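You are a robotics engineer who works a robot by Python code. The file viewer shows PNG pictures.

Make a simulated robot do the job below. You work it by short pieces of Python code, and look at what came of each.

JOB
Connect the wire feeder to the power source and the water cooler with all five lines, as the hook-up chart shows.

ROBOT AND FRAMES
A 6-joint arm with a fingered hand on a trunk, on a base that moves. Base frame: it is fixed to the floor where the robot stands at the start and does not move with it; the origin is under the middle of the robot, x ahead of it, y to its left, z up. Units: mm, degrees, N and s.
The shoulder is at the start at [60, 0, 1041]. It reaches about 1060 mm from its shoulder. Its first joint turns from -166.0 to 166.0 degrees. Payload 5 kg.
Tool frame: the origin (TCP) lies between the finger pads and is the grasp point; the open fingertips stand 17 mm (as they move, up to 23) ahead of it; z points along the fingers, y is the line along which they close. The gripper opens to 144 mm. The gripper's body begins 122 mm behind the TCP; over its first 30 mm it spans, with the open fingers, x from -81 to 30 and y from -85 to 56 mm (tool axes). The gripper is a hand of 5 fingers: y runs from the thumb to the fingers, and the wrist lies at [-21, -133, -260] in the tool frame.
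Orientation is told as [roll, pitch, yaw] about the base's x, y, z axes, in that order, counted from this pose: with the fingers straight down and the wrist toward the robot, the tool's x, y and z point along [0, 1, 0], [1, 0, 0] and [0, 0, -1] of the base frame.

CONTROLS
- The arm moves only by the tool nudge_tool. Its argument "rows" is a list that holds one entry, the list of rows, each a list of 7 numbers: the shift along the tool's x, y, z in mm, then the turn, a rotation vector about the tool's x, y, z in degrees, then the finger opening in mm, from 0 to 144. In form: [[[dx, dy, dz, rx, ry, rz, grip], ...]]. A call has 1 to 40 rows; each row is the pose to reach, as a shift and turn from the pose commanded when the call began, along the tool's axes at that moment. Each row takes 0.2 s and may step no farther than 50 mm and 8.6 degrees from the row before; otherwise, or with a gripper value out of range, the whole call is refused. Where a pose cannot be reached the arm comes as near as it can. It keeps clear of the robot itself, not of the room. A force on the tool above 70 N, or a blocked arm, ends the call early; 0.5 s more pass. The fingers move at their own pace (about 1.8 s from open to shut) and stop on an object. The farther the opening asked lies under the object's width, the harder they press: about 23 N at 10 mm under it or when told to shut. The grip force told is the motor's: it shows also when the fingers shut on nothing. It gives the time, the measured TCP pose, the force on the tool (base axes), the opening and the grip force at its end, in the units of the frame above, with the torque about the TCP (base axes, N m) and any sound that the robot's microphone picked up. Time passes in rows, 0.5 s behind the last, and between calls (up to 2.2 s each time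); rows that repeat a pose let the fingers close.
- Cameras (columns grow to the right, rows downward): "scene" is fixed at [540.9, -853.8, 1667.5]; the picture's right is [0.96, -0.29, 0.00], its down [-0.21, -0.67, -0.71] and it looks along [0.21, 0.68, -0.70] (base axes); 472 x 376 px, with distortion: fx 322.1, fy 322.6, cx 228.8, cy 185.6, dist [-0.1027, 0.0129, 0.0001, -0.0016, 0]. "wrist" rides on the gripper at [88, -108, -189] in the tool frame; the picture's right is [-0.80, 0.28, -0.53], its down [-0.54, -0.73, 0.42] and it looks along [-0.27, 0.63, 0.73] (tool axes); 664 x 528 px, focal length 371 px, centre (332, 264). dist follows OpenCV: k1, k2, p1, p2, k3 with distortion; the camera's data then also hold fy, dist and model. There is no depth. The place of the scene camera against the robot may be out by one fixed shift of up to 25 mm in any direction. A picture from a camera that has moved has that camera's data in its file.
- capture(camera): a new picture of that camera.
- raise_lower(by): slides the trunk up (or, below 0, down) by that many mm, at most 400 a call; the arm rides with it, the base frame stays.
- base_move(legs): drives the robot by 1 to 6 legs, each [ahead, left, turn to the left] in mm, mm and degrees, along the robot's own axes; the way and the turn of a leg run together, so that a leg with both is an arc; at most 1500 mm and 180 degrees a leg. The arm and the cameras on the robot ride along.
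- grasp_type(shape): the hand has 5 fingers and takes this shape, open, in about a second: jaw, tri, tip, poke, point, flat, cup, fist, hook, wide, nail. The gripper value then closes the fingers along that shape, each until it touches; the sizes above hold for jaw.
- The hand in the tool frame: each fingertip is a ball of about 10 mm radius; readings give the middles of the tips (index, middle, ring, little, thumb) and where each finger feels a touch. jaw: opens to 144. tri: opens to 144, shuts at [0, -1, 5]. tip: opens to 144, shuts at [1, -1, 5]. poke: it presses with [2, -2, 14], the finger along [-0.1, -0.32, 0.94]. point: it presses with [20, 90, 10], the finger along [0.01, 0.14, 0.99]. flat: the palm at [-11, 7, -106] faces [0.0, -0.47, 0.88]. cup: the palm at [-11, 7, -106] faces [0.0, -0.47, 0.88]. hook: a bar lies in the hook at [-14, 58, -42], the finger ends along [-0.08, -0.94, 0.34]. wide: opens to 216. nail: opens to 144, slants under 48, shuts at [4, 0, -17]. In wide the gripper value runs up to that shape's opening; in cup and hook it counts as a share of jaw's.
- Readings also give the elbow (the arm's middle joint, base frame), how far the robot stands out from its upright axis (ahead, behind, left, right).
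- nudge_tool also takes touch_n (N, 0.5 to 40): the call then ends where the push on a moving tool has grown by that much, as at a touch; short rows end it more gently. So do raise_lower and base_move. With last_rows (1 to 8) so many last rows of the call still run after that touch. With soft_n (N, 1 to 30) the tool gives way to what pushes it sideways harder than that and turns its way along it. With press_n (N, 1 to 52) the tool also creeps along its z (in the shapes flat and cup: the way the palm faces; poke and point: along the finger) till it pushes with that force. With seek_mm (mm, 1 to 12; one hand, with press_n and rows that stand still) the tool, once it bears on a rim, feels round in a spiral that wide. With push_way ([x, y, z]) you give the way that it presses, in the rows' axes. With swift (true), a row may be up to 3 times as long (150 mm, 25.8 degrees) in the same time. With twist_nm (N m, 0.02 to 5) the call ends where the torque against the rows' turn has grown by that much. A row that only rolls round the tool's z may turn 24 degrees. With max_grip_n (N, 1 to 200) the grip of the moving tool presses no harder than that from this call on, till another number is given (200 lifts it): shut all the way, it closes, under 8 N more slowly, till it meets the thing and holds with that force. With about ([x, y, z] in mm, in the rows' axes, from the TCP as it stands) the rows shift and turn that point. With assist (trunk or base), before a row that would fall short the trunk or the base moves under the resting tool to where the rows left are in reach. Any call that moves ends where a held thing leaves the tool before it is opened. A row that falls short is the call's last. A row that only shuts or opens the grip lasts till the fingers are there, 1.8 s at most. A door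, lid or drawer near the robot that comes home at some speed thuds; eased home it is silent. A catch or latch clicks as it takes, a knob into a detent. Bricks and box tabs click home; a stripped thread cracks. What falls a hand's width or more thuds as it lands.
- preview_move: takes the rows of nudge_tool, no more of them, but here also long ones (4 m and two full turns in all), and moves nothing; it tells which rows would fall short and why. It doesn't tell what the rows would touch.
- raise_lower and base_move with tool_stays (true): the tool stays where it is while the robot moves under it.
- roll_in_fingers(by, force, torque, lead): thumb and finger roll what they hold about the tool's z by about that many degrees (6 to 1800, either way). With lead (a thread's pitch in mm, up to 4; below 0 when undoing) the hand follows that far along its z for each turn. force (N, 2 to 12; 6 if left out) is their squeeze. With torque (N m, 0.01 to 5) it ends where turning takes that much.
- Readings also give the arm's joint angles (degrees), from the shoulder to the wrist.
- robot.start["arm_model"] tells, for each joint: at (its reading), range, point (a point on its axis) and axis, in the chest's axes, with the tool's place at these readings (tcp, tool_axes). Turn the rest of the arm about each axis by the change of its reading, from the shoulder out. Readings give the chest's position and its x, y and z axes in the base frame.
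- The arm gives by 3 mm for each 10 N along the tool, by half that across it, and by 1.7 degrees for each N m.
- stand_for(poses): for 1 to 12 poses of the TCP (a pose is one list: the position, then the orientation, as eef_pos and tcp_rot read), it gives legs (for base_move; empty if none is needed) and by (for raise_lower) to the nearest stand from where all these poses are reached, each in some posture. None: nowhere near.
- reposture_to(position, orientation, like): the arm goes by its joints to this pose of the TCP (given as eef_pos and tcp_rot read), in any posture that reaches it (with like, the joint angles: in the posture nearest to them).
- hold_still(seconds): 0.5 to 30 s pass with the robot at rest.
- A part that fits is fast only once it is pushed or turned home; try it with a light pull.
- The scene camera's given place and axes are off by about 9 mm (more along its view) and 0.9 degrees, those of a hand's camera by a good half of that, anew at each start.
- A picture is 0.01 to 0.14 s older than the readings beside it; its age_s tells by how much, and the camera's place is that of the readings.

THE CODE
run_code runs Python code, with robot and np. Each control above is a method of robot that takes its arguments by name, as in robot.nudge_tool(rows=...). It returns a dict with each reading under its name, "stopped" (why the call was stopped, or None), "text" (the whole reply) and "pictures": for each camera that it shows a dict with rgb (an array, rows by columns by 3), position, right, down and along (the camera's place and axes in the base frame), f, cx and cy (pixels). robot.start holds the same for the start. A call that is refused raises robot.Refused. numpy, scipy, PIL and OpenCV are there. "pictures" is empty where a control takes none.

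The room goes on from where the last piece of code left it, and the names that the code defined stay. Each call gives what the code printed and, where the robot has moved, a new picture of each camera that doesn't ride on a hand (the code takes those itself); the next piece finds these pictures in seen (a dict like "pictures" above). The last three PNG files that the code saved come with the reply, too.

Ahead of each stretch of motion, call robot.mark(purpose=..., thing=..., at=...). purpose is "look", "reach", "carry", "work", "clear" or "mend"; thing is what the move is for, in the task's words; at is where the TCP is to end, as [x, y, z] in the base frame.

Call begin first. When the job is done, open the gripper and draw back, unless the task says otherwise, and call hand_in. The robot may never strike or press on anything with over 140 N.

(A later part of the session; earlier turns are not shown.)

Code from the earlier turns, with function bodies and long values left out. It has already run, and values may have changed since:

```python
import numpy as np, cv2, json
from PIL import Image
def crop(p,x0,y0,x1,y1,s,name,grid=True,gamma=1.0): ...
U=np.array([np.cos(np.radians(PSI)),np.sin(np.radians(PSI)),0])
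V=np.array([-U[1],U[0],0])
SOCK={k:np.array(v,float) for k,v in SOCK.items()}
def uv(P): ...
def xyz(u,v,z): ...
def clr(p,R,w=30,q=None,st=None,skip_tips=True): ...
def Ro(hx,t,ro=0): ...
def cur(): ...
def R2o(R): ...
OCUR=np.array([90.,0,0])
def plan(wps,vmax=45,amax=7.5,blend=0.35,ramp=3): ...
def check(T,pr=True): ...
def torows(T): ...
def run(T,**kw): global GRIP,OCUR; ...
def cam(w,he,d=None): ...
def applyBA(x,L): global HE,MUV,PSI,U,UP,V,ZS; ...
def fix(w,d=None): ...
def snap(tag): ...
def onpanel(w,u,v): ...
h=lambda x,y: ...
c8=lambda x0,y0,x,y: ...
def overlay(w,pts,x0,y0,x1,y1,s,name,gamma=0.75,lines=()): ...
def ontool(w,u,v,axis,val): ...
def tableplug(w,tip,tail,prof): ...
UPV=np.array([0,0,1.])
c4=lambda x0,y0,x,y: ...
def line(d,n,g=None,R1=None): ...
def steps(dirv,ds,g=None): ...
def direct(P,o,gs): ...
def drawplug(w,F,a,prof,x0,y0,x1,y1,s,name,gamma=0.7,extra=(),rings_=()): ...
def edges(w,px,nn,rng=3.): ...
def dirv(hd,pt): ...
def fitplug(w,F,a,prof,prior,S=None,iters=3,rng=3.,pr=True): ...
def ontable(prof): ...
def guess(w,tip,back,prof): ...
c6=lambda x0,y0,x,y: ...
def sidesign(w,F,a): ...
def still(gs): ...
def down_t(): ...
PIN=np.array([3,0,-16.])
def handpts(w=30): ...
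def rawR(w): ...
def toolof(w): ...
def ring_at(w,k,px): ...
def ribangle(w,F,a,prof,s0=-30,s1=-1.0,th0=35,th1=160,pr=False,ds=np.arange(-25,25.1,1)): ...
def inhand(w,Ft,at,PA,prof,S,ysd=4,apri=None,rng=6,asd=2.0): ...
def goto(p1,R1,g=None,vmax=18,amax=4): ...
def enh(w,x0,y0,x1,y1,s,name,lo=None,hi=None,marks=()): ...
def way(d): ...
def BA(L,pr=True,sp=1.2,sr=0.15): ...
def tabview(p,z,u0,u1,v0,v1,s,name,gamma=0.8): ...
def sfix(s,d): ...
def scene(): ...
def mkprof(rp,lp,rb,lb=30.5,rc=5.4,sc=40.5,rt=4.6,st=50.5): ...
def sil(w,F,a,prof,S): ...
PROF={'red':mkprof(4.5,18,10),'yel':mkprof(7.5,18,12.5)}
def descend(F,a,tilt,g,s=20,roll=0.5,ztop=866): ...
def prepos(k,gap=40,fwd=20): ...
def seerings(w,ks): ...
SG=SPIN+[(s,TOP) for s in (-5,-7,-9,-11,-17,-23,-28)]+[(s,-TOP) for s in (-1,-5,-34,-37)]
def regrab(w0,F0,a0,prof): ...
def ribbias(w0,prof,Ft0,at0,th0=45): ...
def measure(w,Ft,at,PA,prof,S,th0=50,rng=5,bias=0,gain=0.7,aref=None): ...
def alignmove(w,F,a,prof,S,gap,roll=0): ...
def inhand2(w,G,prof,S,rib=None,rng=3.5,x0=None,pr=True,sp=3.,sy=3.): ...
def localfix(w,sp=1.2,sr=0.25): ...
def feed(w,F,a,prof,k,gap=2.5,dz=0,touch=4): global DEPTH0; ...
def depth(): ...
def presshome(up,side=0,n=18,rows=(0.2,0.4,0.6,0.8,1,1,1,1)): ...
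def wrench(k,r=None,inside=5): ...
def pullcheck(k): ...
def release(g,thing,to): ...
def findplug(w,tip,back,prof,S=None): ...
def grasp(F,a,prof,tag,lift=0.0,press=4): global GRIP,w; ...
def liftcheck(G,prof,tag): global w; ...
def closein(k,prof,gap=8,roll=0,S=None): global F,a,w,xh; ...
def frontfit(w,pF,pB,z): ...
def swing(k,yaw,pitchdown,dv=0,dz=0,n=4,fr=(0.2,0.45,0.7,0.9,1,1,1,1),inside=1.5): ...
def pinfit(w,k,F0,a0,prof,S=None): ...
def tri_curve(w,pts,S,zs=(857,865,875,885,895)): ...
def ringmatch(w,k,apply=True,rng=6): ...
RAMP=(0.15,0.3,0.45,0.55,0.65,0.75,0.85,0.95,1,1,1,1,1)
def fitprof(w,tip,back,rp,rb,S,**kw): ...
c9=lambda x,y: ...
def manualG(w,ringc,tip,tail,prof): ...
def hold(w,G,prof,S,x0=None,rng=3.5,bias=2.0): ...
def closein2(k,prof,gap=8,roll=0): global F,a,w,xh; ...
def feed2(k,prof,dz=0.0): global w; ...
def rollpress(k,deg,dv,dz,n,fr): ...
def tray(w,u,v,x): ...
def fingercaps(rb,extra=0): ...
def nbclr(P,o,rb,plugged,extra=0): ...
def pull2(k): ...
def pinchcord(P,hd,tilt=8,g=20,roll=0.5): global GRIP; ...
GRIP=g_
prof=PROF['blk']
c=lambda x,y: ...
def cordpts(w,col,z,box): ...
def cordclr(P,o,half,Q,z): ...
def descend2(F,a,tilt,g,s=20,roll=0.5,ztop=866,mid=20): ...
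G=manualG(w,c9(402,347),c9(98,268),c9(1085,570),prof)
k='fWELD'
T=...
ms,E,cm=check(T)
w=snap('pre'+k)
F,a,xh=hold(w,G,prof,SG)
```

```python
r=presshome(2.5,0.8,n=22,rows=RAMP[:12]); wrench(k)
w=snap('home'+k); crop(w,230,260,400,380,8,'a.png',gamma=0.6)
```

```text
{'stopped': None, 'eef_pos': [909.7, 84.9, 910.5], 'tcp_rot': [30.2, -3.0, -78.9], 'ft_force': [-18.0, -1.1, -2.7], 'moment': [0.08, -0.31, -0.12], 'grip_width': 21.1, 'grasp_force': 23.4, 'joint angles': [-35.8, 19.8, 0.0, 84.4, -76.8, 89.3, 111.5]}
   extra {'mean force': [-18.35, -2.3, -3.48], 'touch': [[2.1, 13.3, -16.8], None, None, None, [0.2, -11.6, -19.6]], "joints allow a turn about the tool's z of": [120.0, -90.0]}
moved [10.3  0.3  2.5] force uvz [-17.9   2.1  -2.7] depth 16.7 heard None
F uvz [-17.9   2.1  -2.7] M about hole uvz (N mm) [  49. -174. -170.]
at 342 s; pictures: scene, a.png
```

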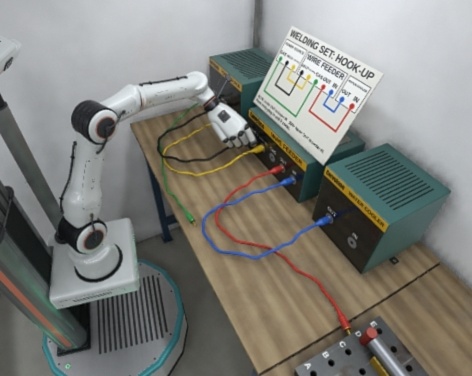

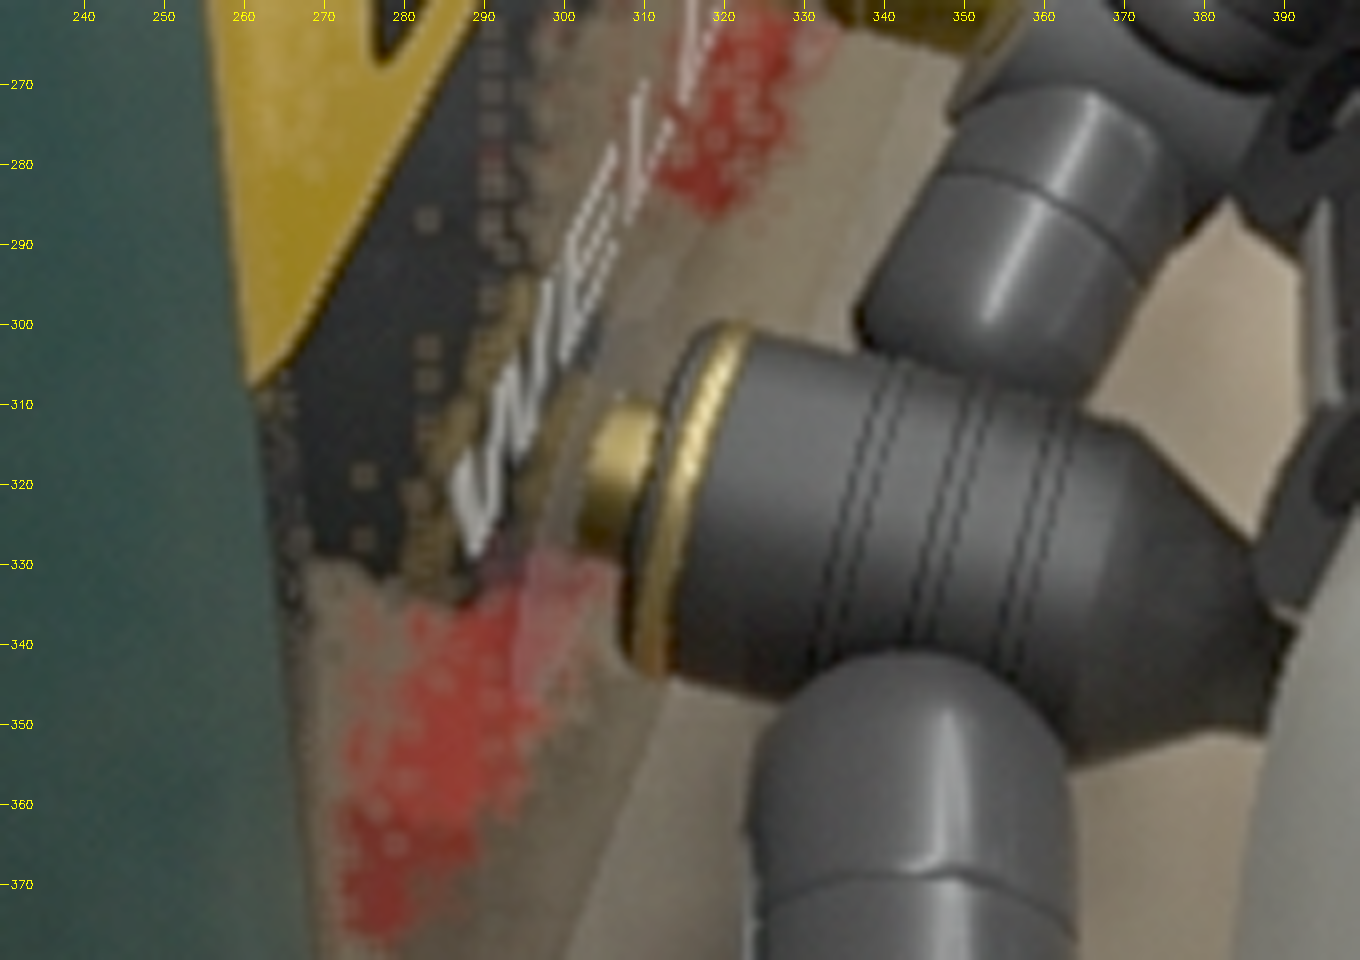

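```python
r=presshome(0.3,0.6,n=25,rows=RAMP[:12]); wrench(k)
w=snap('home'+k); crop(w,230,260,400,380,8,'a.png',gamma=0.6)
```

```text
{'stopped': None, 'eef_pos': [916.2, 85.8, 910.7], 'tcp_rot': [30.2, -2.8, -79.2], 'ft_force': [-20.9, -4.5, -3.2], 'moment': [0.1, -0.35, -0.13], 'grip_width': 21.2, 'grasp_force': 22.2, 'joint angles': [-35.5, 21.0, 0.0, 82.8, -76.8, 89.5, 111.0]}
   extra {'mean force': [-20.86, -3.75, -3.52], 'touch': [[3.2, 14.0, -16.0], None, None, None, [-1.5, -10.7, -18.1]], "joints allow a turn about the tool's z of": [120.0, -90.0], 'heard': 'snap'}
moved [ 6.6 -0.2  0.2] force uvz [-21.4  -0.8  -3.2] depth 23.2 heard snap
F uvz [-21.4  -0.8  -3.2] M about hole uvz (N mm) [  29. -171. -120.]
at 344 s; pictures: scene, a.png
```

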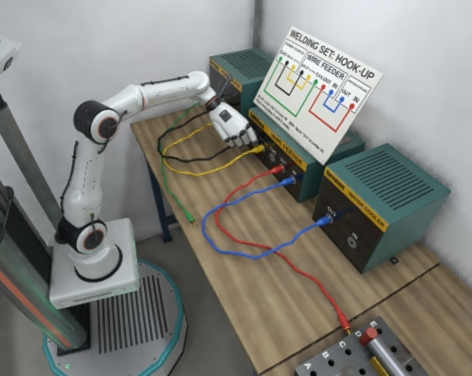

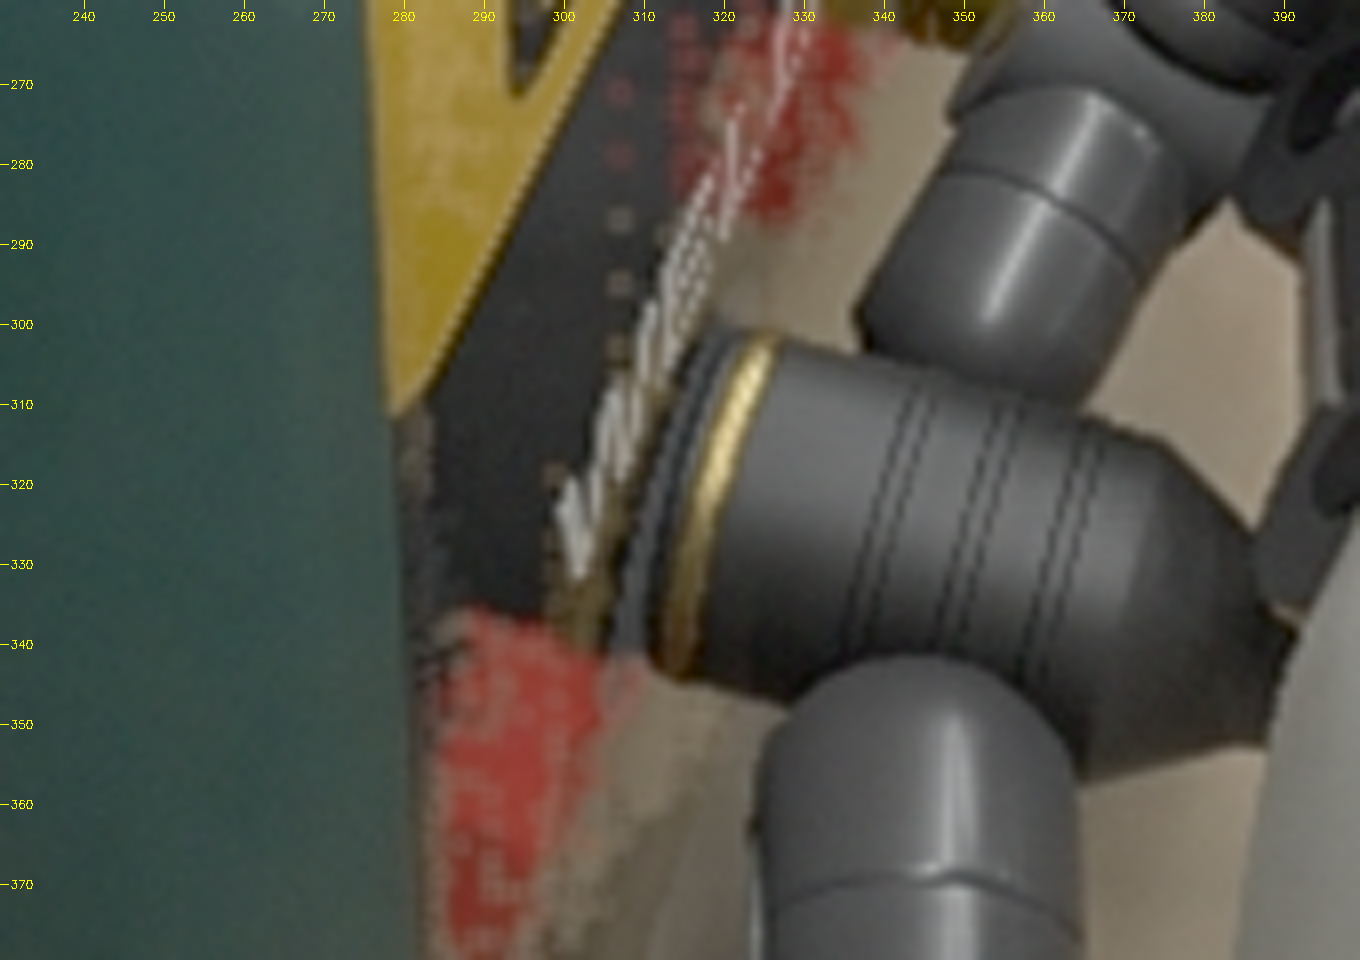

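```python
r=pull2(k)
w=snap('pull'+k); crop(w,230,260,400,380,8,'a.png',gamma=0.6)
p,R=cur(); P=p+R@PIN
for g in (0,2,4,6): print(g,nbclr(P,OCUR,12.5,{'fCTRL':'yel'},extra=g))
S=scene(); tabview(S,857,500,960,-550,300,1.4,'t.png')
```

```text
{'stopped': None, 'eef_pos': [914.1, 86.8, 910.1], 'tcp_rot': [29.8, -3.2, -78.4], 'ft_force': [3.0, 1.9, -1.7], 'moment': [-0.03, 0.04, 0.04], 'grip_width': 20.6, 'grasp_force': 23.3, 'joint angles': [-35.7, 20.2, 0.0, 83.7, -76.8, 89.2, 110.7]}
   extra {'mean force': [1.79, 1.45, -2.25], 'touch': [[4.1, 13.6, -16.0], None, None, None, [0.7, -12.3, -18.6]], "joints allow a turn about the tool's z of": [120.0, -90.0]}
   pinch uv [909.8 -73.5 925.5] o [11.6 29.8 -3.2] aim [900.7 -74.9 925.5] [10.8 30.2 -2.8]
pull: moved [-1.9  1.4 -0.6] mean force uvz [ 2.   1.1 -2.2] heard None
0 {'fCTRL': (9.9, 'index1.2')}
2 {'fCTRL': (8.4, 'index1.2')}
4 {'fCTRL': (7.0, 'index1.2')}
6 {'fCTRL': (5.6, 'index1.2')}
at 346 s; pictures: scene, a.png, t.png
```

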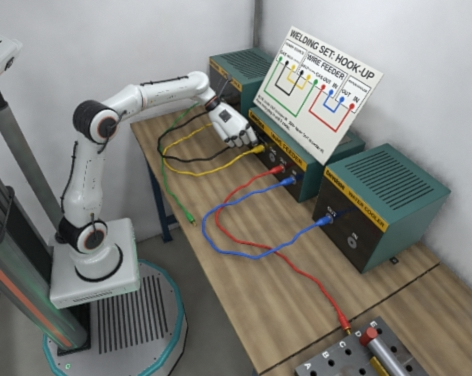

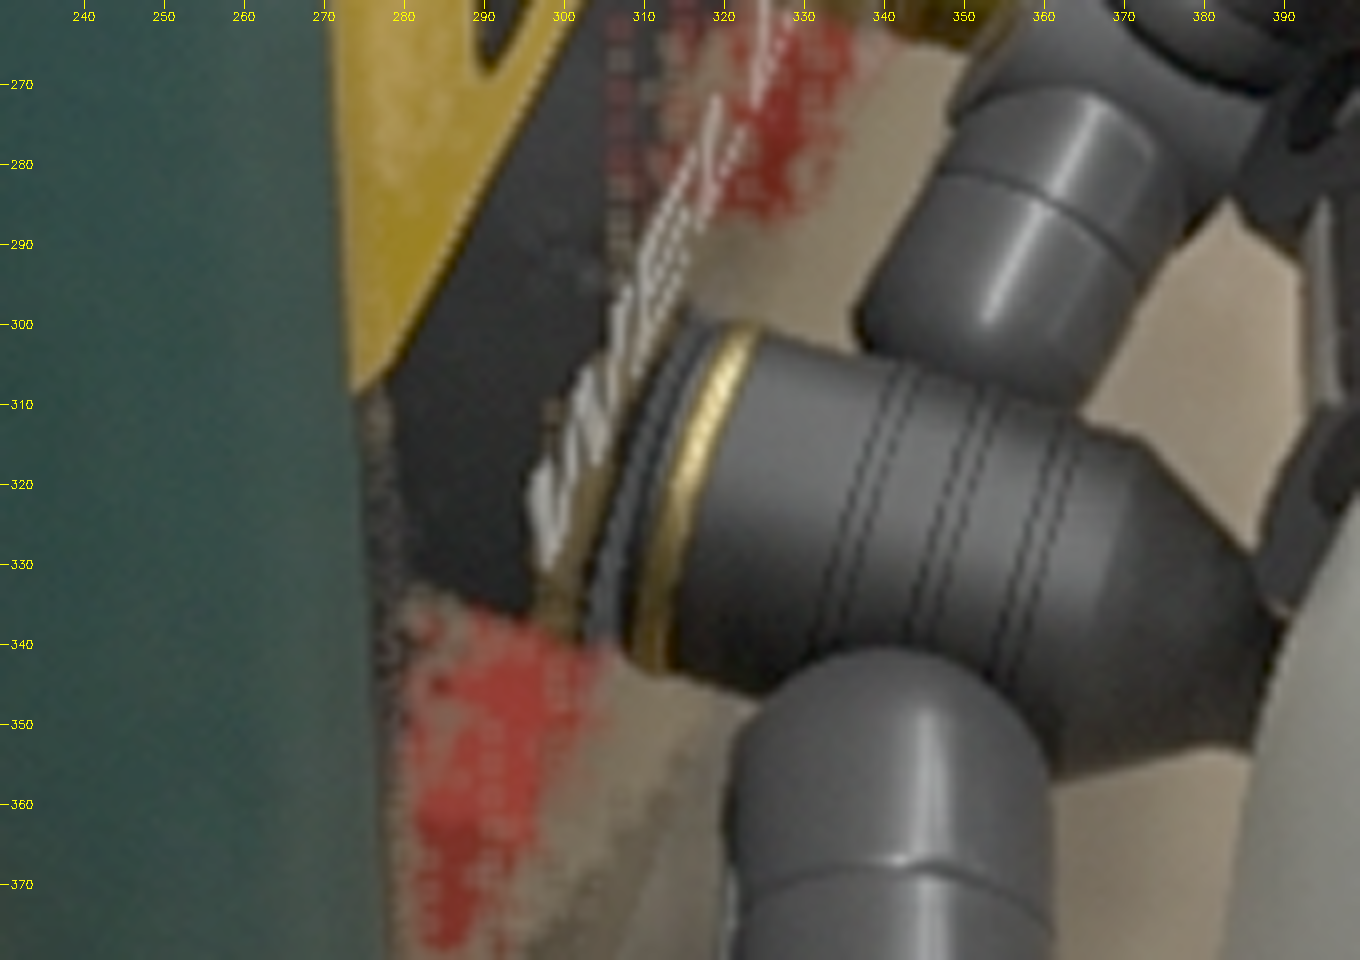

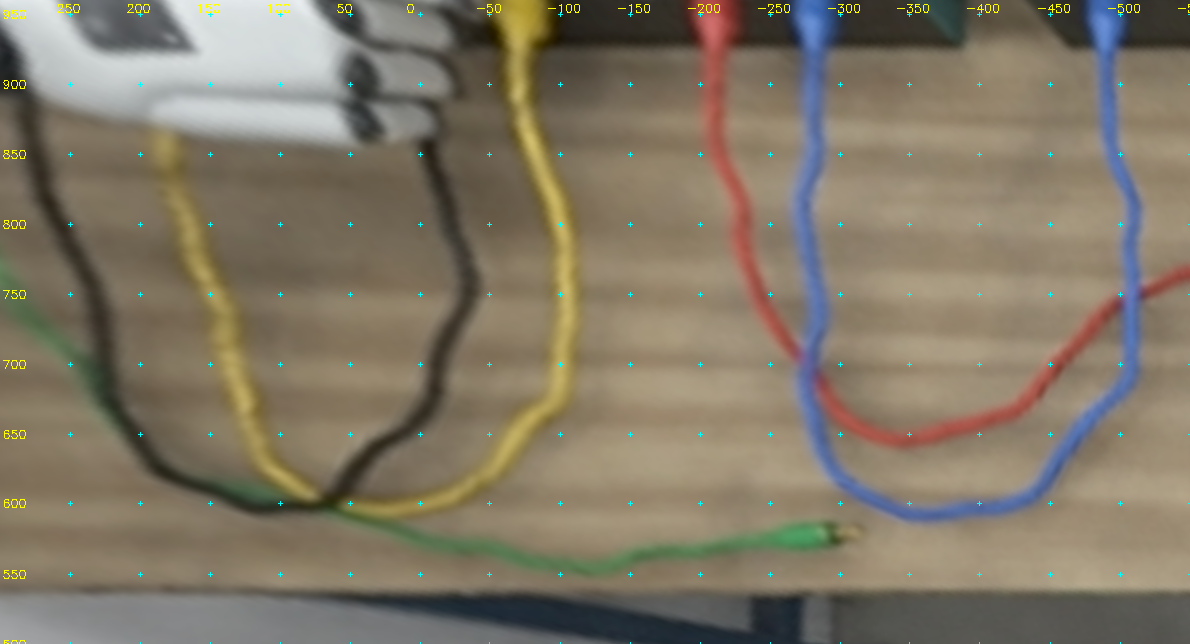

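```python
for s_ in (24,26,28):
  for tilt in (20,26,32):
    for roll in (4,6,8,10,12):
        P=SOCK['fGAS']-U*s_; o=(10.06,tilt,roll); R=Ro(*o)
        c0=nbclr(P,o,8.9,{'fCTRL':'yel','fOUT':'red','fWELD':'blk'}); c1=nbclr(P+U*4,o,8.9,{'fCTRL':'yel','fOUT':'red'})
        print(s_,tilt,roll,{k_:v_[0] for k_,v_ in c0.items()},{k_:v_[0] for k_,v_ in c1.items()},clr(P-R@PIN+U*4,R,18))
```

```text
24 20 4 {'fCTRL': -0.8, 'fOUT': 6.2} {'fCTRL': -0.8, 'fOUT': 6.2} (12.0, 'feeder', 5)
24 20 6 {'fCTRL': 0.7, 'fOUT': 4.5} {'fCTRL': 0.7, 'fOUT': 4.5} (12.0, 'feeder', 5)
24 20 8 {'fCTRL': 2.3, 'fOUT': 2.9} {'fCTRL': 2.3, 'fOUT': 2.9} (12.0, 'feeder', 5)
24 20 10 {'fCTRL': 3.9, 'fOUT': 1.1} {'fCTRL': 3.9, 'fOUT': 1.1} (12.0, 'feeder', 5)
24 20 12 {'fCTRL': 5.5, 'fOUT': -0.8} {'fCTRL': 5.5, 'fOUT': -0.8} (12.0, 'feeder', 5)
24 26 4 {'fCTRL': -1.2, 'fOUT': 5.8} {'fCTRL': -1.2, 'fOUT': 5.8} (13.0, 'feeder', 1)
24 26 6 {'fCTRL': 0.3, 'fOUT': 4.2} {'fCTRL': 0.3, 'fOUT': 4.1} (13.0, 'feeder', 1)
24 26 8 {'fCTRL': 1.8, 'fOUT': 2.6} {'fCTRL': 1.8, 'fOUT': 2.4} (13.0, 'feeder', 1)
24 26 10 {'fCTRL': 3.4, 'fOUT': 0.8} {'fCTRL': 3.4, 'fOUT': 0.5} (13.0, 'feeder', 1)
24 26 12 {'fCTRL': 5.1, 'fOUT': -1.0} {'fCTRL': 5.1, 'fOUT': -1.4} (13.0, 'feeder', 1)
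24 32 4 {'fCTRL': -1.6, 'fOUT': 5.6} {'fCTRL': -1.7, 'fOUT': 5.2} (14.0, 'feeder', 1)
24 32 6 {'fCTRL': -0.2, 'fOUT': 4.0} {'fCTRL': -0.2, 'fOUT': 3.5} (14.0, 'feeder', 1)
24 32 8 {'fCTRL': 1.4, 'fOUT': 2.5} {'fCTRL': 1.3, 'fOUT': 1.7} (14.0, 'feeder', 1)
24 32 10 {'fCTRL': 2.9, 'fOUT': 0.8} {'fCTRL': 2.9, 'fOUT': -0.1} (14.0, 'feeder', 1)
24 32 12 {'fCTRL': 4.5, 'fOUT': -0.8} {'fCTRL': 4.5, 'fOUT': -1.9} (14.0, 'feeder', 1)
26 20 4 {'fCTRL': -0.8, 'fOUT': 6.2} {'fCTRL': -0.8, 'fOUT': 6.2} (14.0, 'feeder', 5)
26 20 6 {'fCTRL': 0.7, 'fOUT': 4.6} {'fCTRL': 0.7, 'fOUT': 4.5} (14.0, 'feeder', 5)
26 20 8 {'fCTRL': 2.3, 'fOUT': 2.9} {'fCTRL': 2.3, 'fOUT': 2.9} (14.0, 'feeder', 5)
26 20 10 {'fCTRL': 3.9, 'fOUT': 1.2} {'fCTRL': 3.9, 'fOUT': 1.1} (14.0, 'feeder', 5)
26 20 12 {'fCTRL': 5.5, 'fOUT': -0.7} {'fCTRL': 5.5, 'fOUT': -0.8} (14.0, 'feeder', 5)
26 26 4 {'fCTRL': -1.1, 'fOUT': 6.1} {'fCTRL': -1.2, 'fOUT': 5.8} (15.0, 'feeder', 1)
26 26 6 {'fCTRL': 0.4, 'fOUT': 4.5} {'fCTRL': 0.3, 'fOUT': 4.1} (15.0, 'feeder', 1)
26 26 8 {'fCTRL': 1.9, 'fOUT': 2.9} {'fCTRL': 1.8, 'fOUT': 2.4} (15.0, 'feeder', 1)
26 26 10 {'fCTRL': 3.5, 'fOUT': 1.3} {'fCTRL': 3.4, 'fOUT': 0.5} (15.0, 'feeder', 1)
26 26 12 {'fCTRL': 5.1, 'fOUT': -0.5} {'fCTRL': 5.1, 'fOUT': -1.3} (15.0, 'feeder', 1)
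26 32 4 {'fCTRL': -1.3, 'fOUT': 6.0} {'fCTRL': -1.7, 'fOUT': 5.2} (16.0, 'feeder', 1)
26 32 6 {'fCTRL': 0.1, 'fOUT': 4.5} {'fCTRL': -0.2, 'fOUT': 3.6} (16.0, 'feeder', 1)
26 32 8 {'fCTRL': 1.6, 'fOUT': 3.0} {'fCTRL': 1.3, 'fOUT': 2.1} (16.0, 'feeder', 1)
26 32 10 {'fCTRL': 3.2, 'fOUT': 1.6} {'fCTRL': 2.9, 'fOUT': 0.2} (16.0, 'feeder', 1)
26 32 12 {'fCTRL': 4.7, 'fOUT': -0.1} {'fCTRL': 4.5, 'fOUT': -1.5} (16.0, 'feeder', 1)
28 20 4 {'fCTRL': -0.6, 'fOUT': 6.4} {'fCTRL': -0.8, 'fOUT': 6.2} (16.0, 'feeder', 5)
28 20 6 {'fCTRL': 0.9, 'fOUT': 4.8} {'fCTRL': 0.7, 'fOUT': 4.5} (16.0, 'feeder', 5)
28 20 8 {'fCTRL': 2.5, 'fOUT': 3.2} {'fCTRL': 2.3, 'fOUT': 2.9} (16.0, 'feeder', 5)
28 20 10 {'fCTRL': 4.1, 'fOUT': 1.6} {'fCTRL': 3.9, 'fOUT': 1.1} (16.0, 'feeder', 5)
28 20 12 {'fCTRL': 5.7, 'fOUT': -0.2} {'fCTRL': 5.5, 'fOUT': -0.8} (16.0, 'feeder', 5)
28 26 4 {'fCTRL': -0.6, 'fOUT': 6.5} {'fCTRL': -1.2, 'fOUT': 5.8} (17.0, 'feeder', 1)
28 26 6 {'fCTRL': 0.8, 'fOUT': 4.9} {'fCTRL': 0.3, 'fOUT': 4.2} (17.0, 'feeder', 1)
28 26 8 {'fCTRL': 2.3, 'fOUT': 3.4} {'fCTRL': 1.8, 'fOUT': 2.6} (17.0, 'feeder', 1)
28 26 10 {'fCTRL': 3.9, 'fOUT': 1.9} {'fCTRL': 3.4, 'fOUT': 0.8} (17.0, 'feeder', 1)
28 26 12 {'fCTRL': 5.4, 'fOUT': 0.3} {'fCTRL': 5.1, 'fOUT': -1.0} (17.0, 'feeder', 1)
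28 32 4 {'fCTRL': -0.7, 'fOUT': 6.7} {'fCTRL': -1.6, 'fOUT': 5.6} (18.0, 'feeder', 1)
28 32 6 {'fCTRL': 0.7, 'fOUT': 5.2} {'fCTRL': -0.2, 'fOUT': 4.0} (18.0, 'feeder', 1)
28 32 8 {'fCTRL': 2.2, 'fOUT': 3.7} {'fCTRL': 1.4, 'fOUT': 2.5} (18.0, 'feeder', 1)
28 32 10 {'fCTRL': 3.7, 'fOUT': 2.4} {'fCTRL': 2.9, 'fOUT': 0.8} (18.0, 'feeder', 1)
28 32 12 {'fCTRL': 5.2, 'fOUT': 0.7} {'fCTRL': 4.5, 'fOUT': -0.8} (18.0, 'feeder', 1)
at 346 s; pictures: none, as the robot has not moved
```

```python
for s_ in (38,42):
  for tilt in (20,26):
    for roll in (4,8,12):
        P=SOCK['fGAS']-U*s_; o=(10.06,tilt,roll); R=Ro(*o)
        c0=nbclr(P,o,5.5,{'fCTRL':'yel','fOUT':'red'}); c1=nbclr(P,o,5.5,{'fCTRL':'yel','fOUT':'red'},extra=5)
        print(s_,tilt,roll,c0,{k_:v_[0] for k_,v_ in c1.items()},clr(P-R@PIN,R,18))
p,R=cur(); P0=p+R@PIN; o0=R2o(R)
g_=GRIP; GRIP=33
W1=P0-R[:,2]*55
T=plan([(W1,o0,33),(xyz(740,-150,965),(-25,26,2),30),(xyz(600,-245,935),(-62,24,3),26),(xyz(576,-255,905),(-72,24,1),26)],vmax=45)
check(T); print(robot.preview_move(rows=[torows(T)])['text'][:200])
GRIP=g_
print(SG)
```

```text
38 20 4 {'fCTRL': (5.7, 'thumb1.0'), 'fOUT': (11.7, 'index1.5')} {'fCTRL': 3.1, 'fOUT': 8.5} (30.0, 'feeder', 5)
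38 20 8 {'fCTRL': (8.0, 'thumb1.0'), 'fOUT': (8.8, 'index1.7')} {'fCTRL': 5.7, 'fOUT': 5.5} (30.0, 'feeder', 5)
38 20 12 {'fCTRL': (10.6, 'thumb1.0'), 'fOUT': (5.5, 'index1.7')} {'fCTRL': 8.5, 'fOUT': 2.5} (30.0, 'feeder', 5)
38 26 4 {'fCTRL': (6.2, 'thumb1.0'), 'fOUT': (12.2, 'index1.5')} {'fCTRL': 3.4, 'fOUT': 9.0} (31.0, 'feeder', 1)
38 26 8 {'fCTRL': (8.4, 'thumb1.0'), 'fOUT': (9.1, 'index1.7')} {'fCTRL': 6.1, 'fOUT': 5.9} (31.0, 'feeder', 1)
38 26 12 {'fCTRL': (10.9, 'thumb1.0'), 'fOUT': (5.5, 'index1.7')} {'fCTRL': 8.8, 'fOUT': 2.3} (31.0, 'feeder', 1)
42 20 4 {'fCTRL': (8.0, 'thumb1.0'), 'fOUT': (13.1, 'index1.5')} {'fCTRL': 5.3, 'fOUT': 9.8} (34.0, 'feeder', 5)
42 20 8 {'fCTRL': (10.3, 'thumb1.0'), 'fOUT': (9.7, 'index1.7')} {'fCTRL': 8.0, 'fOUT': 6.4} (34.0, 'feeder', 5)
42 20 12 {'fCTRL': (12.8, 'thumb1.0'), 'fOUT': (6.1, 'index1.7')} {'fCTRL': 10.8, 'fOUT': 3.0} (34.0, 'feeder', 5)
42 26 4 {'fCTRL': (8.3, 'thumb1.0'), 'fOUT': (12.9, 'index1.5')} {'fCTRL': 5.0, 'fOUT': 9.6} (35.0, 'feeder', 1)
42 26 8 {'fCTRL': (10.7, 'thumb1.0'), 'fOUT': (9.5, 'index1.7')} {'fCTRL': 8.2, 'fOUT': 6.3} (35.0, 'feeder', 1)
42 26 12 {'fCTRL': (13.1, 'thumb1.0'), 'fOUT': (5.9, 'index1.7')} {'fCTRL': 11.1, 'fOUT': 2.7} (35.0, 'feeder', 1)
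rows 15 maxstep 8 err 0.0 q5min 91 clear (19.0, 'feeder', 5) qend [-18.   0. 108. -74. 140. 134.]
every row is in reach
fingertips at the last pose, as now bent (base frame): [[590.0, -158.0, 904.0], [599.0, -111.0, 959.0], [594.0, -85.0, 958.0], [589.0, -68.0, 958.0], [628.0, -141.0, 906.0]]
[(0, 0), (0, 0), (0, 0), (0, 0), (3, 1), (3, -1), (5, 1), (5, -1), (7, 1), (7, -1), (9, 1), (9, -1), (11, 1), (11, -1), (13, 1), (13, -1), (-5, -1), (-7, -1), (-9, -1), (-11, -1), (-17, -1), (-23, -1), (-28, -1), (-1, 1), (-5, 1), (-34, 1), (-37, 1)]
at 346 s; pictures: scene
```

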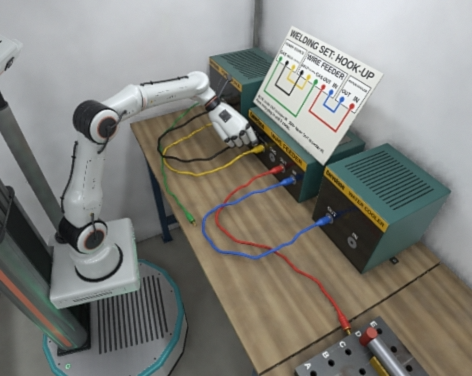

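```python
robot.mark(purpose="clear",thing="black plug in feeder WELD",at=[float(x) for x in cur()[0]-cur()[1][:,2]*55])
r=run(steps(V,[0],g=33))
p,R=cur(); P0=p+R@PIN; o0=R2o(R); W1=P0-R[:,2]*58
T=plan([(W1,o0,33),(xyz(740,-150,965),(-25,26,2),30),(xyz(600,-245,935),(-62,24,3),26),(xyz(576,-255,905),(-72,24,1),26)],vmax=45)
ms,E,cm=check(T); assert E<1
THING="green line, free plug"
robot.mark(purpose="reach",thing=THING,at=[float(x) for x in T[-1][0]-UPV*44])
r=run(T)
w=snap('abovegrnR'); Image.fromarray(w['rgb']).save('w.png'); crop(w,200,270,370,410,8,'a.png',gamma=0.6)
```

```text
{'stopped': None, 'eef_pos': [912.8, 89.1, 912.8], 'tcp_rot': [30.1, -3.2, -78.5], 'ft_force': [0.4, 4.1, 0.5], 'moment': [-0.11, -0.01, -0.04], 'grip_width': 33.3, 'grasp_force': 0.0, 'joint angles': [-35.8, 20.2, 0.0, 83.6, -76.9, 89.5, 110.6]}
   extra {'mean force': [0.48, 2.25, -0.17], 'touch': [[-2.9, 57.2, -23.2], None, None, None, None], "joints allow a turn about the tool's z of": [120.0, -90.0]}
   pinch uv [908.9 -71.  928.1] o [11.5 30.1 -3.2] aim [909.8 -73.5 925.5] [11.6 29.8 -3.2]
rows 15 maxstep 8 err 0.0 q5min 91 clear (21.0, 'feeder', 5) qend [-18.  -0. 109. -74. 139. 135.]
{'stopped': None, 'eef_pos': [612.0, -156.7, 888.1], 'tcp_rot': [23.7, 1.1, -161.9], 'ft_force': [0.1, 0.3, 0.2], 'moment': [0.02, 0.0, 0.0], 'grip_width': 25.7, 'grasp_force': 0.1, 'joint angles': [-17.7, -0.1, 0.0, 108.9, -73.6, 139.3, 134.3]}
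   extra {"joints allow a turn about the tool's z of": [40.0, -100.0]}
   pinch uv [ 574.4 -257.6  904. ] o [-71.9  23.7   1.1] aim [ 576. -255.  905.] [-72.  24.   1.]
at 351 s; pictures: scene, w.png, a.png
```

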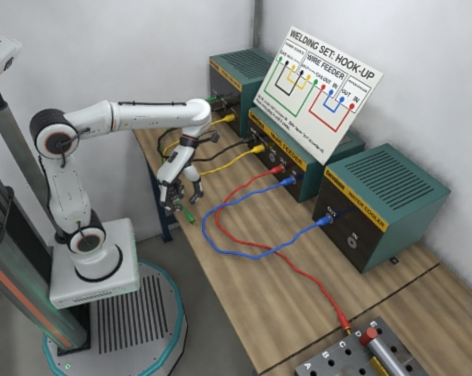

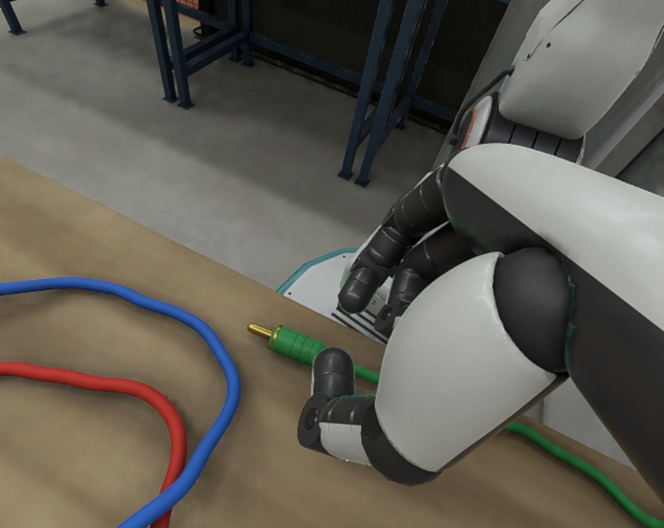

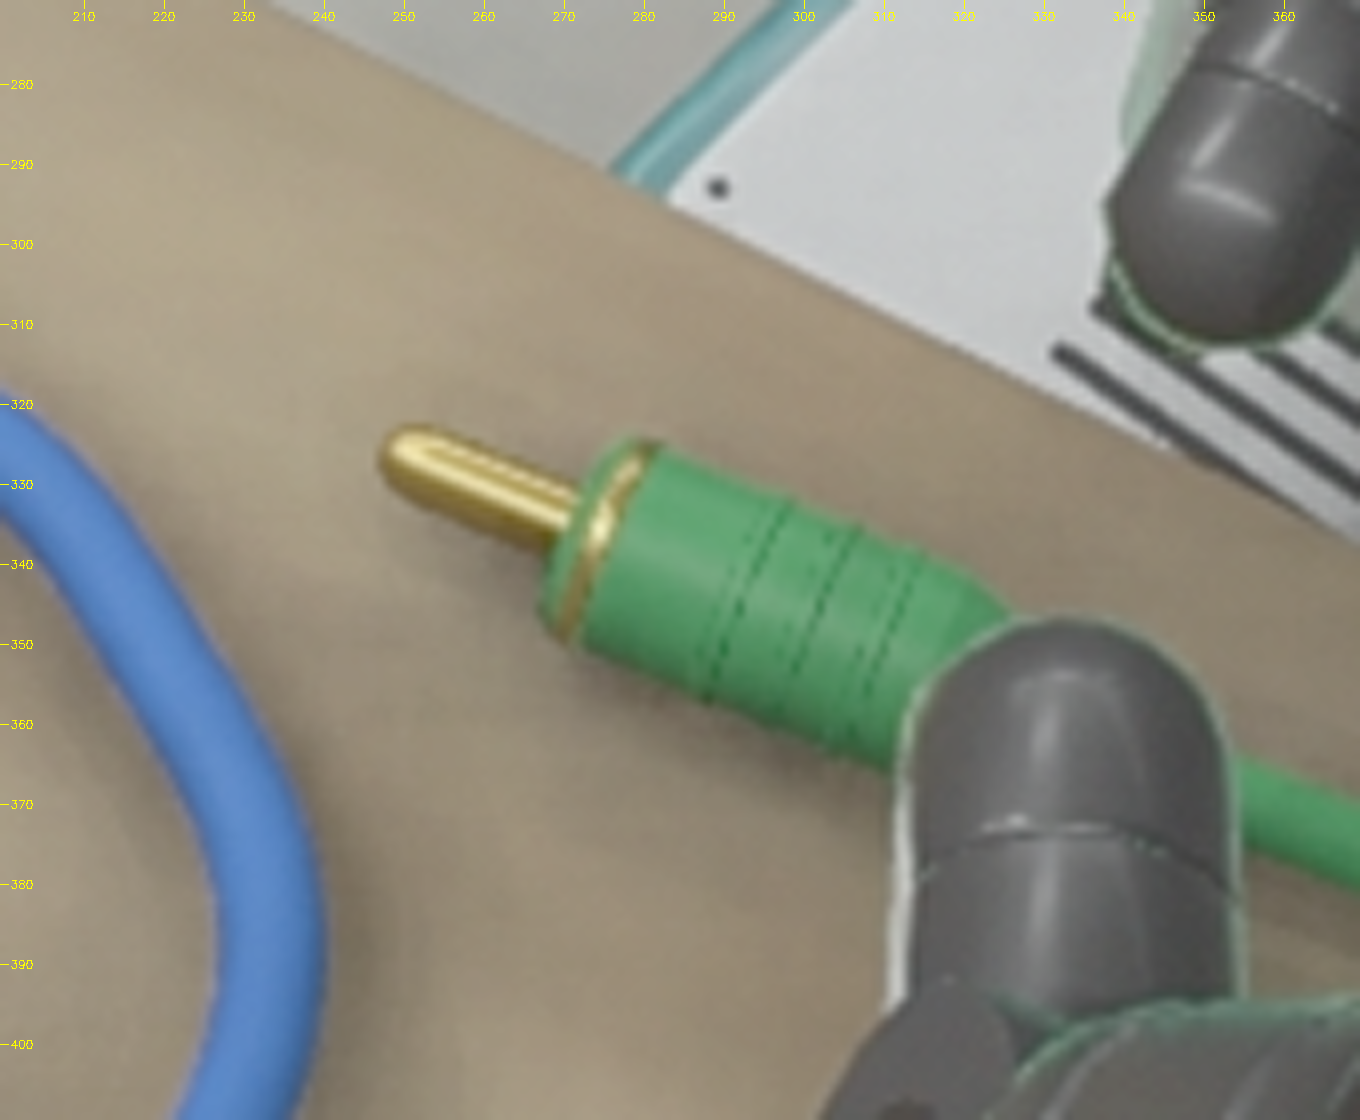

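```python
prof=PROF['grn']
c=lambda x,y:c8(200,270,x,y)
F,a=guess(w,c(378,448),c(885,660),prof); print(uv(F),np.degrees(np.arctan2(a[1],a[0])))
F,a=fitplug(w,F,a,prof,ontable(prof),S=SG[4:16]+[(s,1) for s in (-5,-9,-13,-17,-23,-27)]+[(s,-1) for s in (-5,-9,-13,-17,-23,-27)],rng=2.5)
drawplug(w,F,a,prof,200,270,370,410,8,'b.png',gamma=0.6)
HD=np.degrees(np.arctan2(a[1],a[0])); P=F-44*a; P[2]=861
Q=cordpts(w,'blu',858,(560,800,-400,-150))[::5]; print(cordclr(P,(HD,24,0.5),13,Q,858),clr(P-Ro(HD,24,0.5)@PIN,Ro(HD,24,0.5),26),uv(P))
```

```text
[ 577.8 -301.3  858.9] -75.13418917611826
fit front [615.4 150.  858.9] head -52.1 pitch 0.0 n 0 med res px nan
(463.4, 'index1.0', array([559.8, 173.5, 871.5])) (-58.0, 'wall', 19) [594.8 189.  861. ]
at 351 s; pictures: b.png
```

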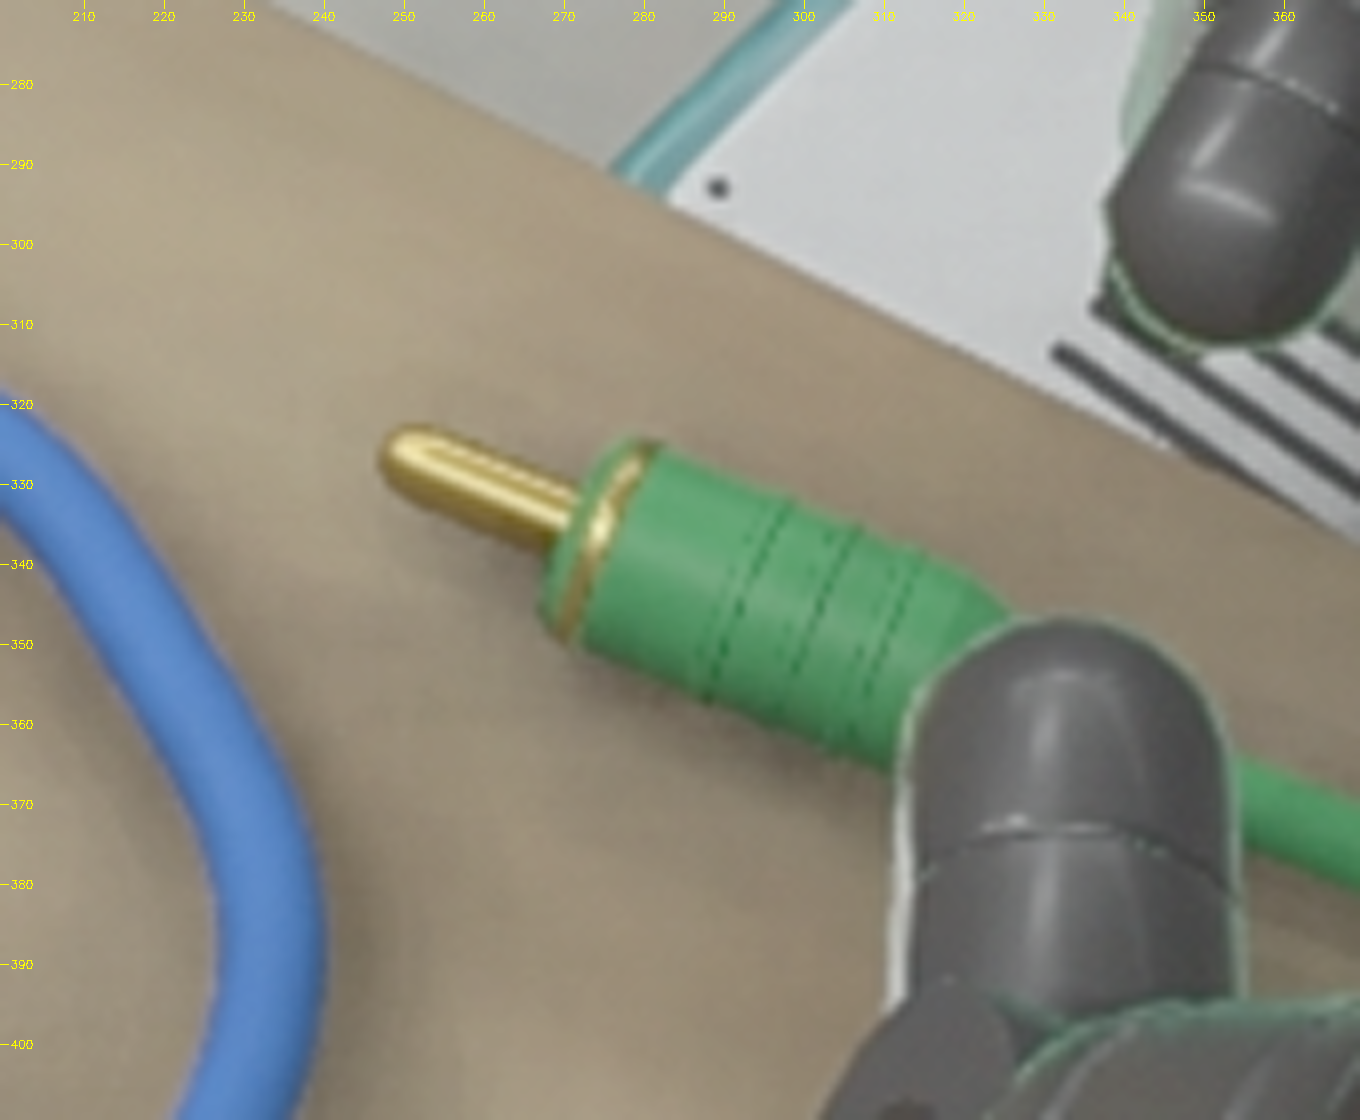

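```python
F,a=guess(w,c(378,448),c(885,660),prof)
drawplug(w,F,a,prof,200,270,370,410,8,'b.png',gamma=0.6)
HD=np.degrees(np.arctan2(a[1],a[0])); P=F-44*a; P[2]=861
print(cordclr(P,(HD,24,0.5),13,Q,858),clr(P-Ro(HD,24,0.5)@PIN,Ro(HD,24,0.5),26),uv(P))
```

```text
(37.2, 'thumb0.7', array([ 614.8, -250.2,  869.9])) (8.0, 'table', 9) [ 574.1 -257.4  861. ]
at 351 s; pictures: b.png
```

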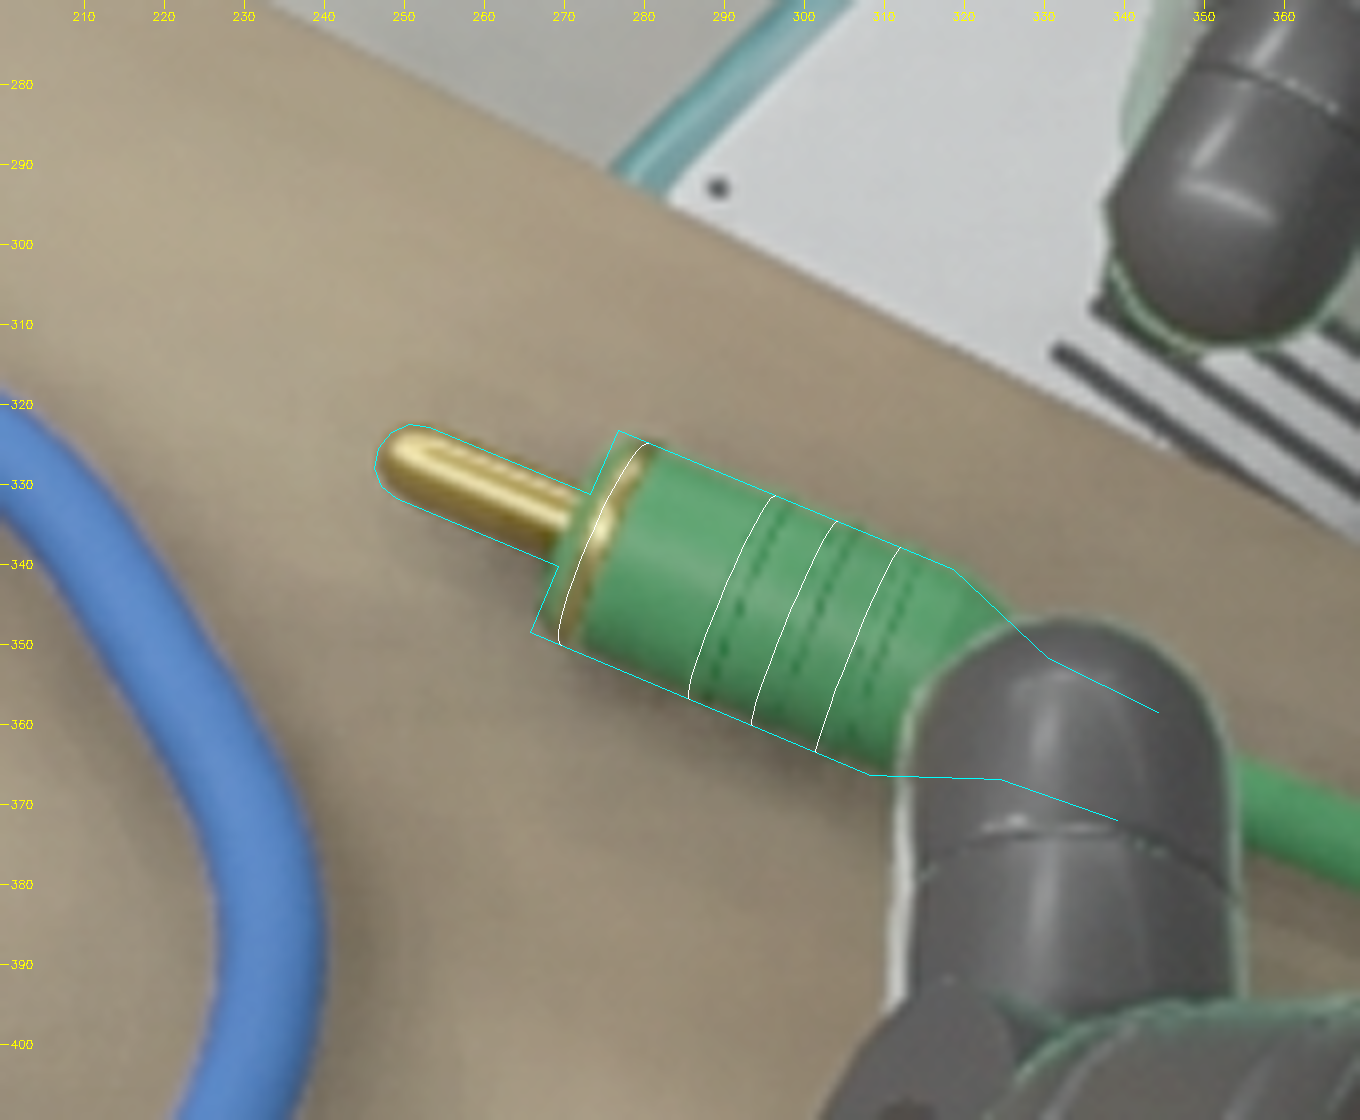

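```python
r=descend2(F,a,24,24,s=42.5)
w=snap('downgrnR'); crop(w,230,270,400,390,8,'a.png',gamma=0.6)
```

```text
rows 4 maxstep 3 err 0.0 q5min 132 clear (13.0, 'table', 9) qend [-17.   3. 111. -67. 132. 143.]
{'stopped': None, 'eef_pos': [611.8, -157.6, 848.1], 'tcp_rot': [24.4, 0.4, -165.1], 'ft_force': [0.8, -1.0, -0.3], 'moment': [0.01, -0.06, 0.05], 'grip_width': 25.8, 'grasp_force': 0.0, 'joint angles': [-16.8, 3.1, 0.0, 111.2, -66.9, 131.8, 143.6]}
   extra {"joints allow a turn about the tool's z of": [30.0, -110.0]}
   pinch uv [ 574.4 -258.2  863.9] o [-75.1  24.4   0.4] aim [ 574.5 -258.2  866. ] [-75.1  24.    0.5]
{'stopped': "stopped in row 5: the force on the tool changed by as much as was asked; the commanded pose now lies on the row's line, as far along as the tool got", 'eef_pos': [612.0, -157.8, 846.0], 'tcp_rot': [24.2, 0.5, -165.2], 'ft_force': [-0.8, 0.0, 3.1], 'moment': [0.03, 0.04, -0.01], 'grip_width': 24.6, 'grasp_force': 0.0, 'joint angles': [-16.9, 3.4, 0.0, 111.5, -66.1, 130.9, 144.4]}
   extra {'touch': [[-2.9, 15.8, -7.5], None, None, None, None], "joints allow a turn about the tool's z of": [30.0, -110.0], 'stopped in row 5': "the force on the tool changed by as much as was asked; the commanded pose now lies on the row's line, as far along as the tool got"}
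   pinch uv [ 574.6 -258.5  861.8] o [-75.2  24.2   0.5] aim [ 574.4 -258.2  851.3] [-75.1  24.4   0.4]
at 354 s; pictures: scene, a.png
```

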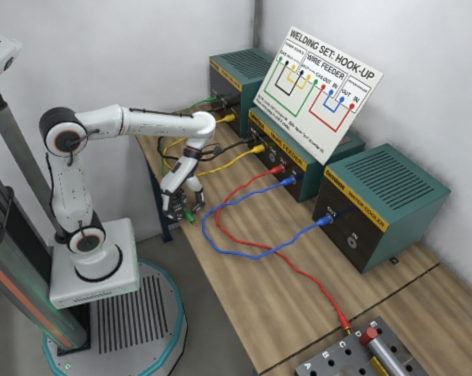

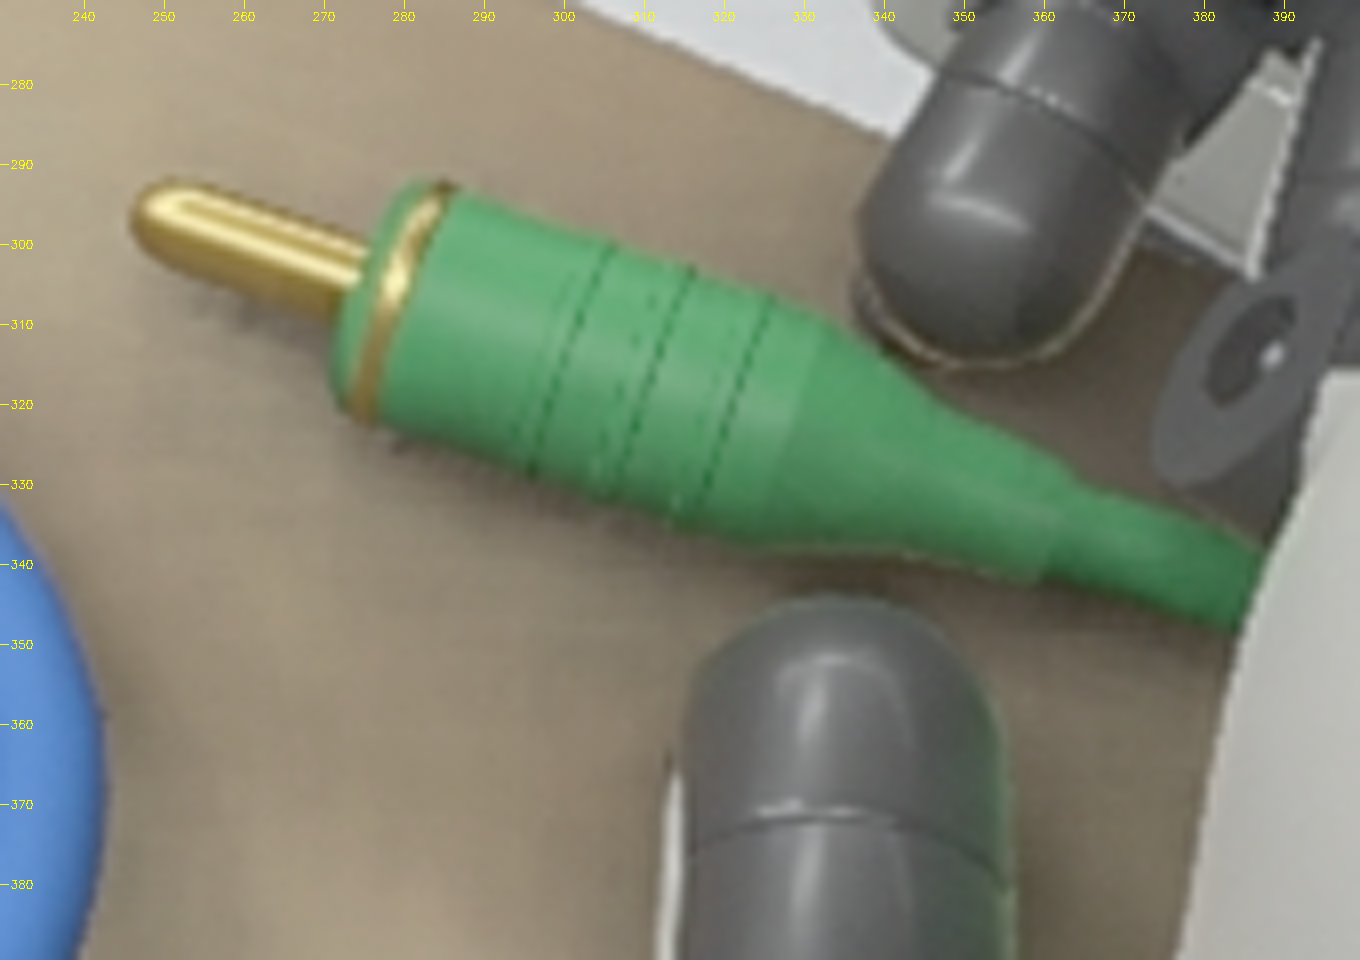

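```python
c=lambda x,y:c8(230,270,x,y)
F,a=guess(w,c(130,203),c(1052,522),prof); pt,Rt=toolof(w); print(uv(F),np.degrees(np.arctan2(a[1],a[0])),'s',(F-(pt+Rt@PIN))@a,'lat',np.cross(a,pt+Rt@PIN-F)[2]); print(r['fingertips'])
drawplug(w,F,a,prof,230,270,400,390,8,'b.png',gamma=0.6,extra=[pt+Rt@np.array(t) for t in (r['fingertips'][0],r['fingertips'][4],PIN)])
```

```text
[ 576.7 -301.   858.9] -74.92650960026015 s 41.79215363954012 lat 1.0494629521529752
[[4.0, 22.0, -15.7], [-12.6, -6.0, -67.4], [-35.2, -9.7, -78.9], [-51.5, -12.2, -87.2], [3.4, -22.4, -17.8]]
at 354 s; pictures: b.png
```

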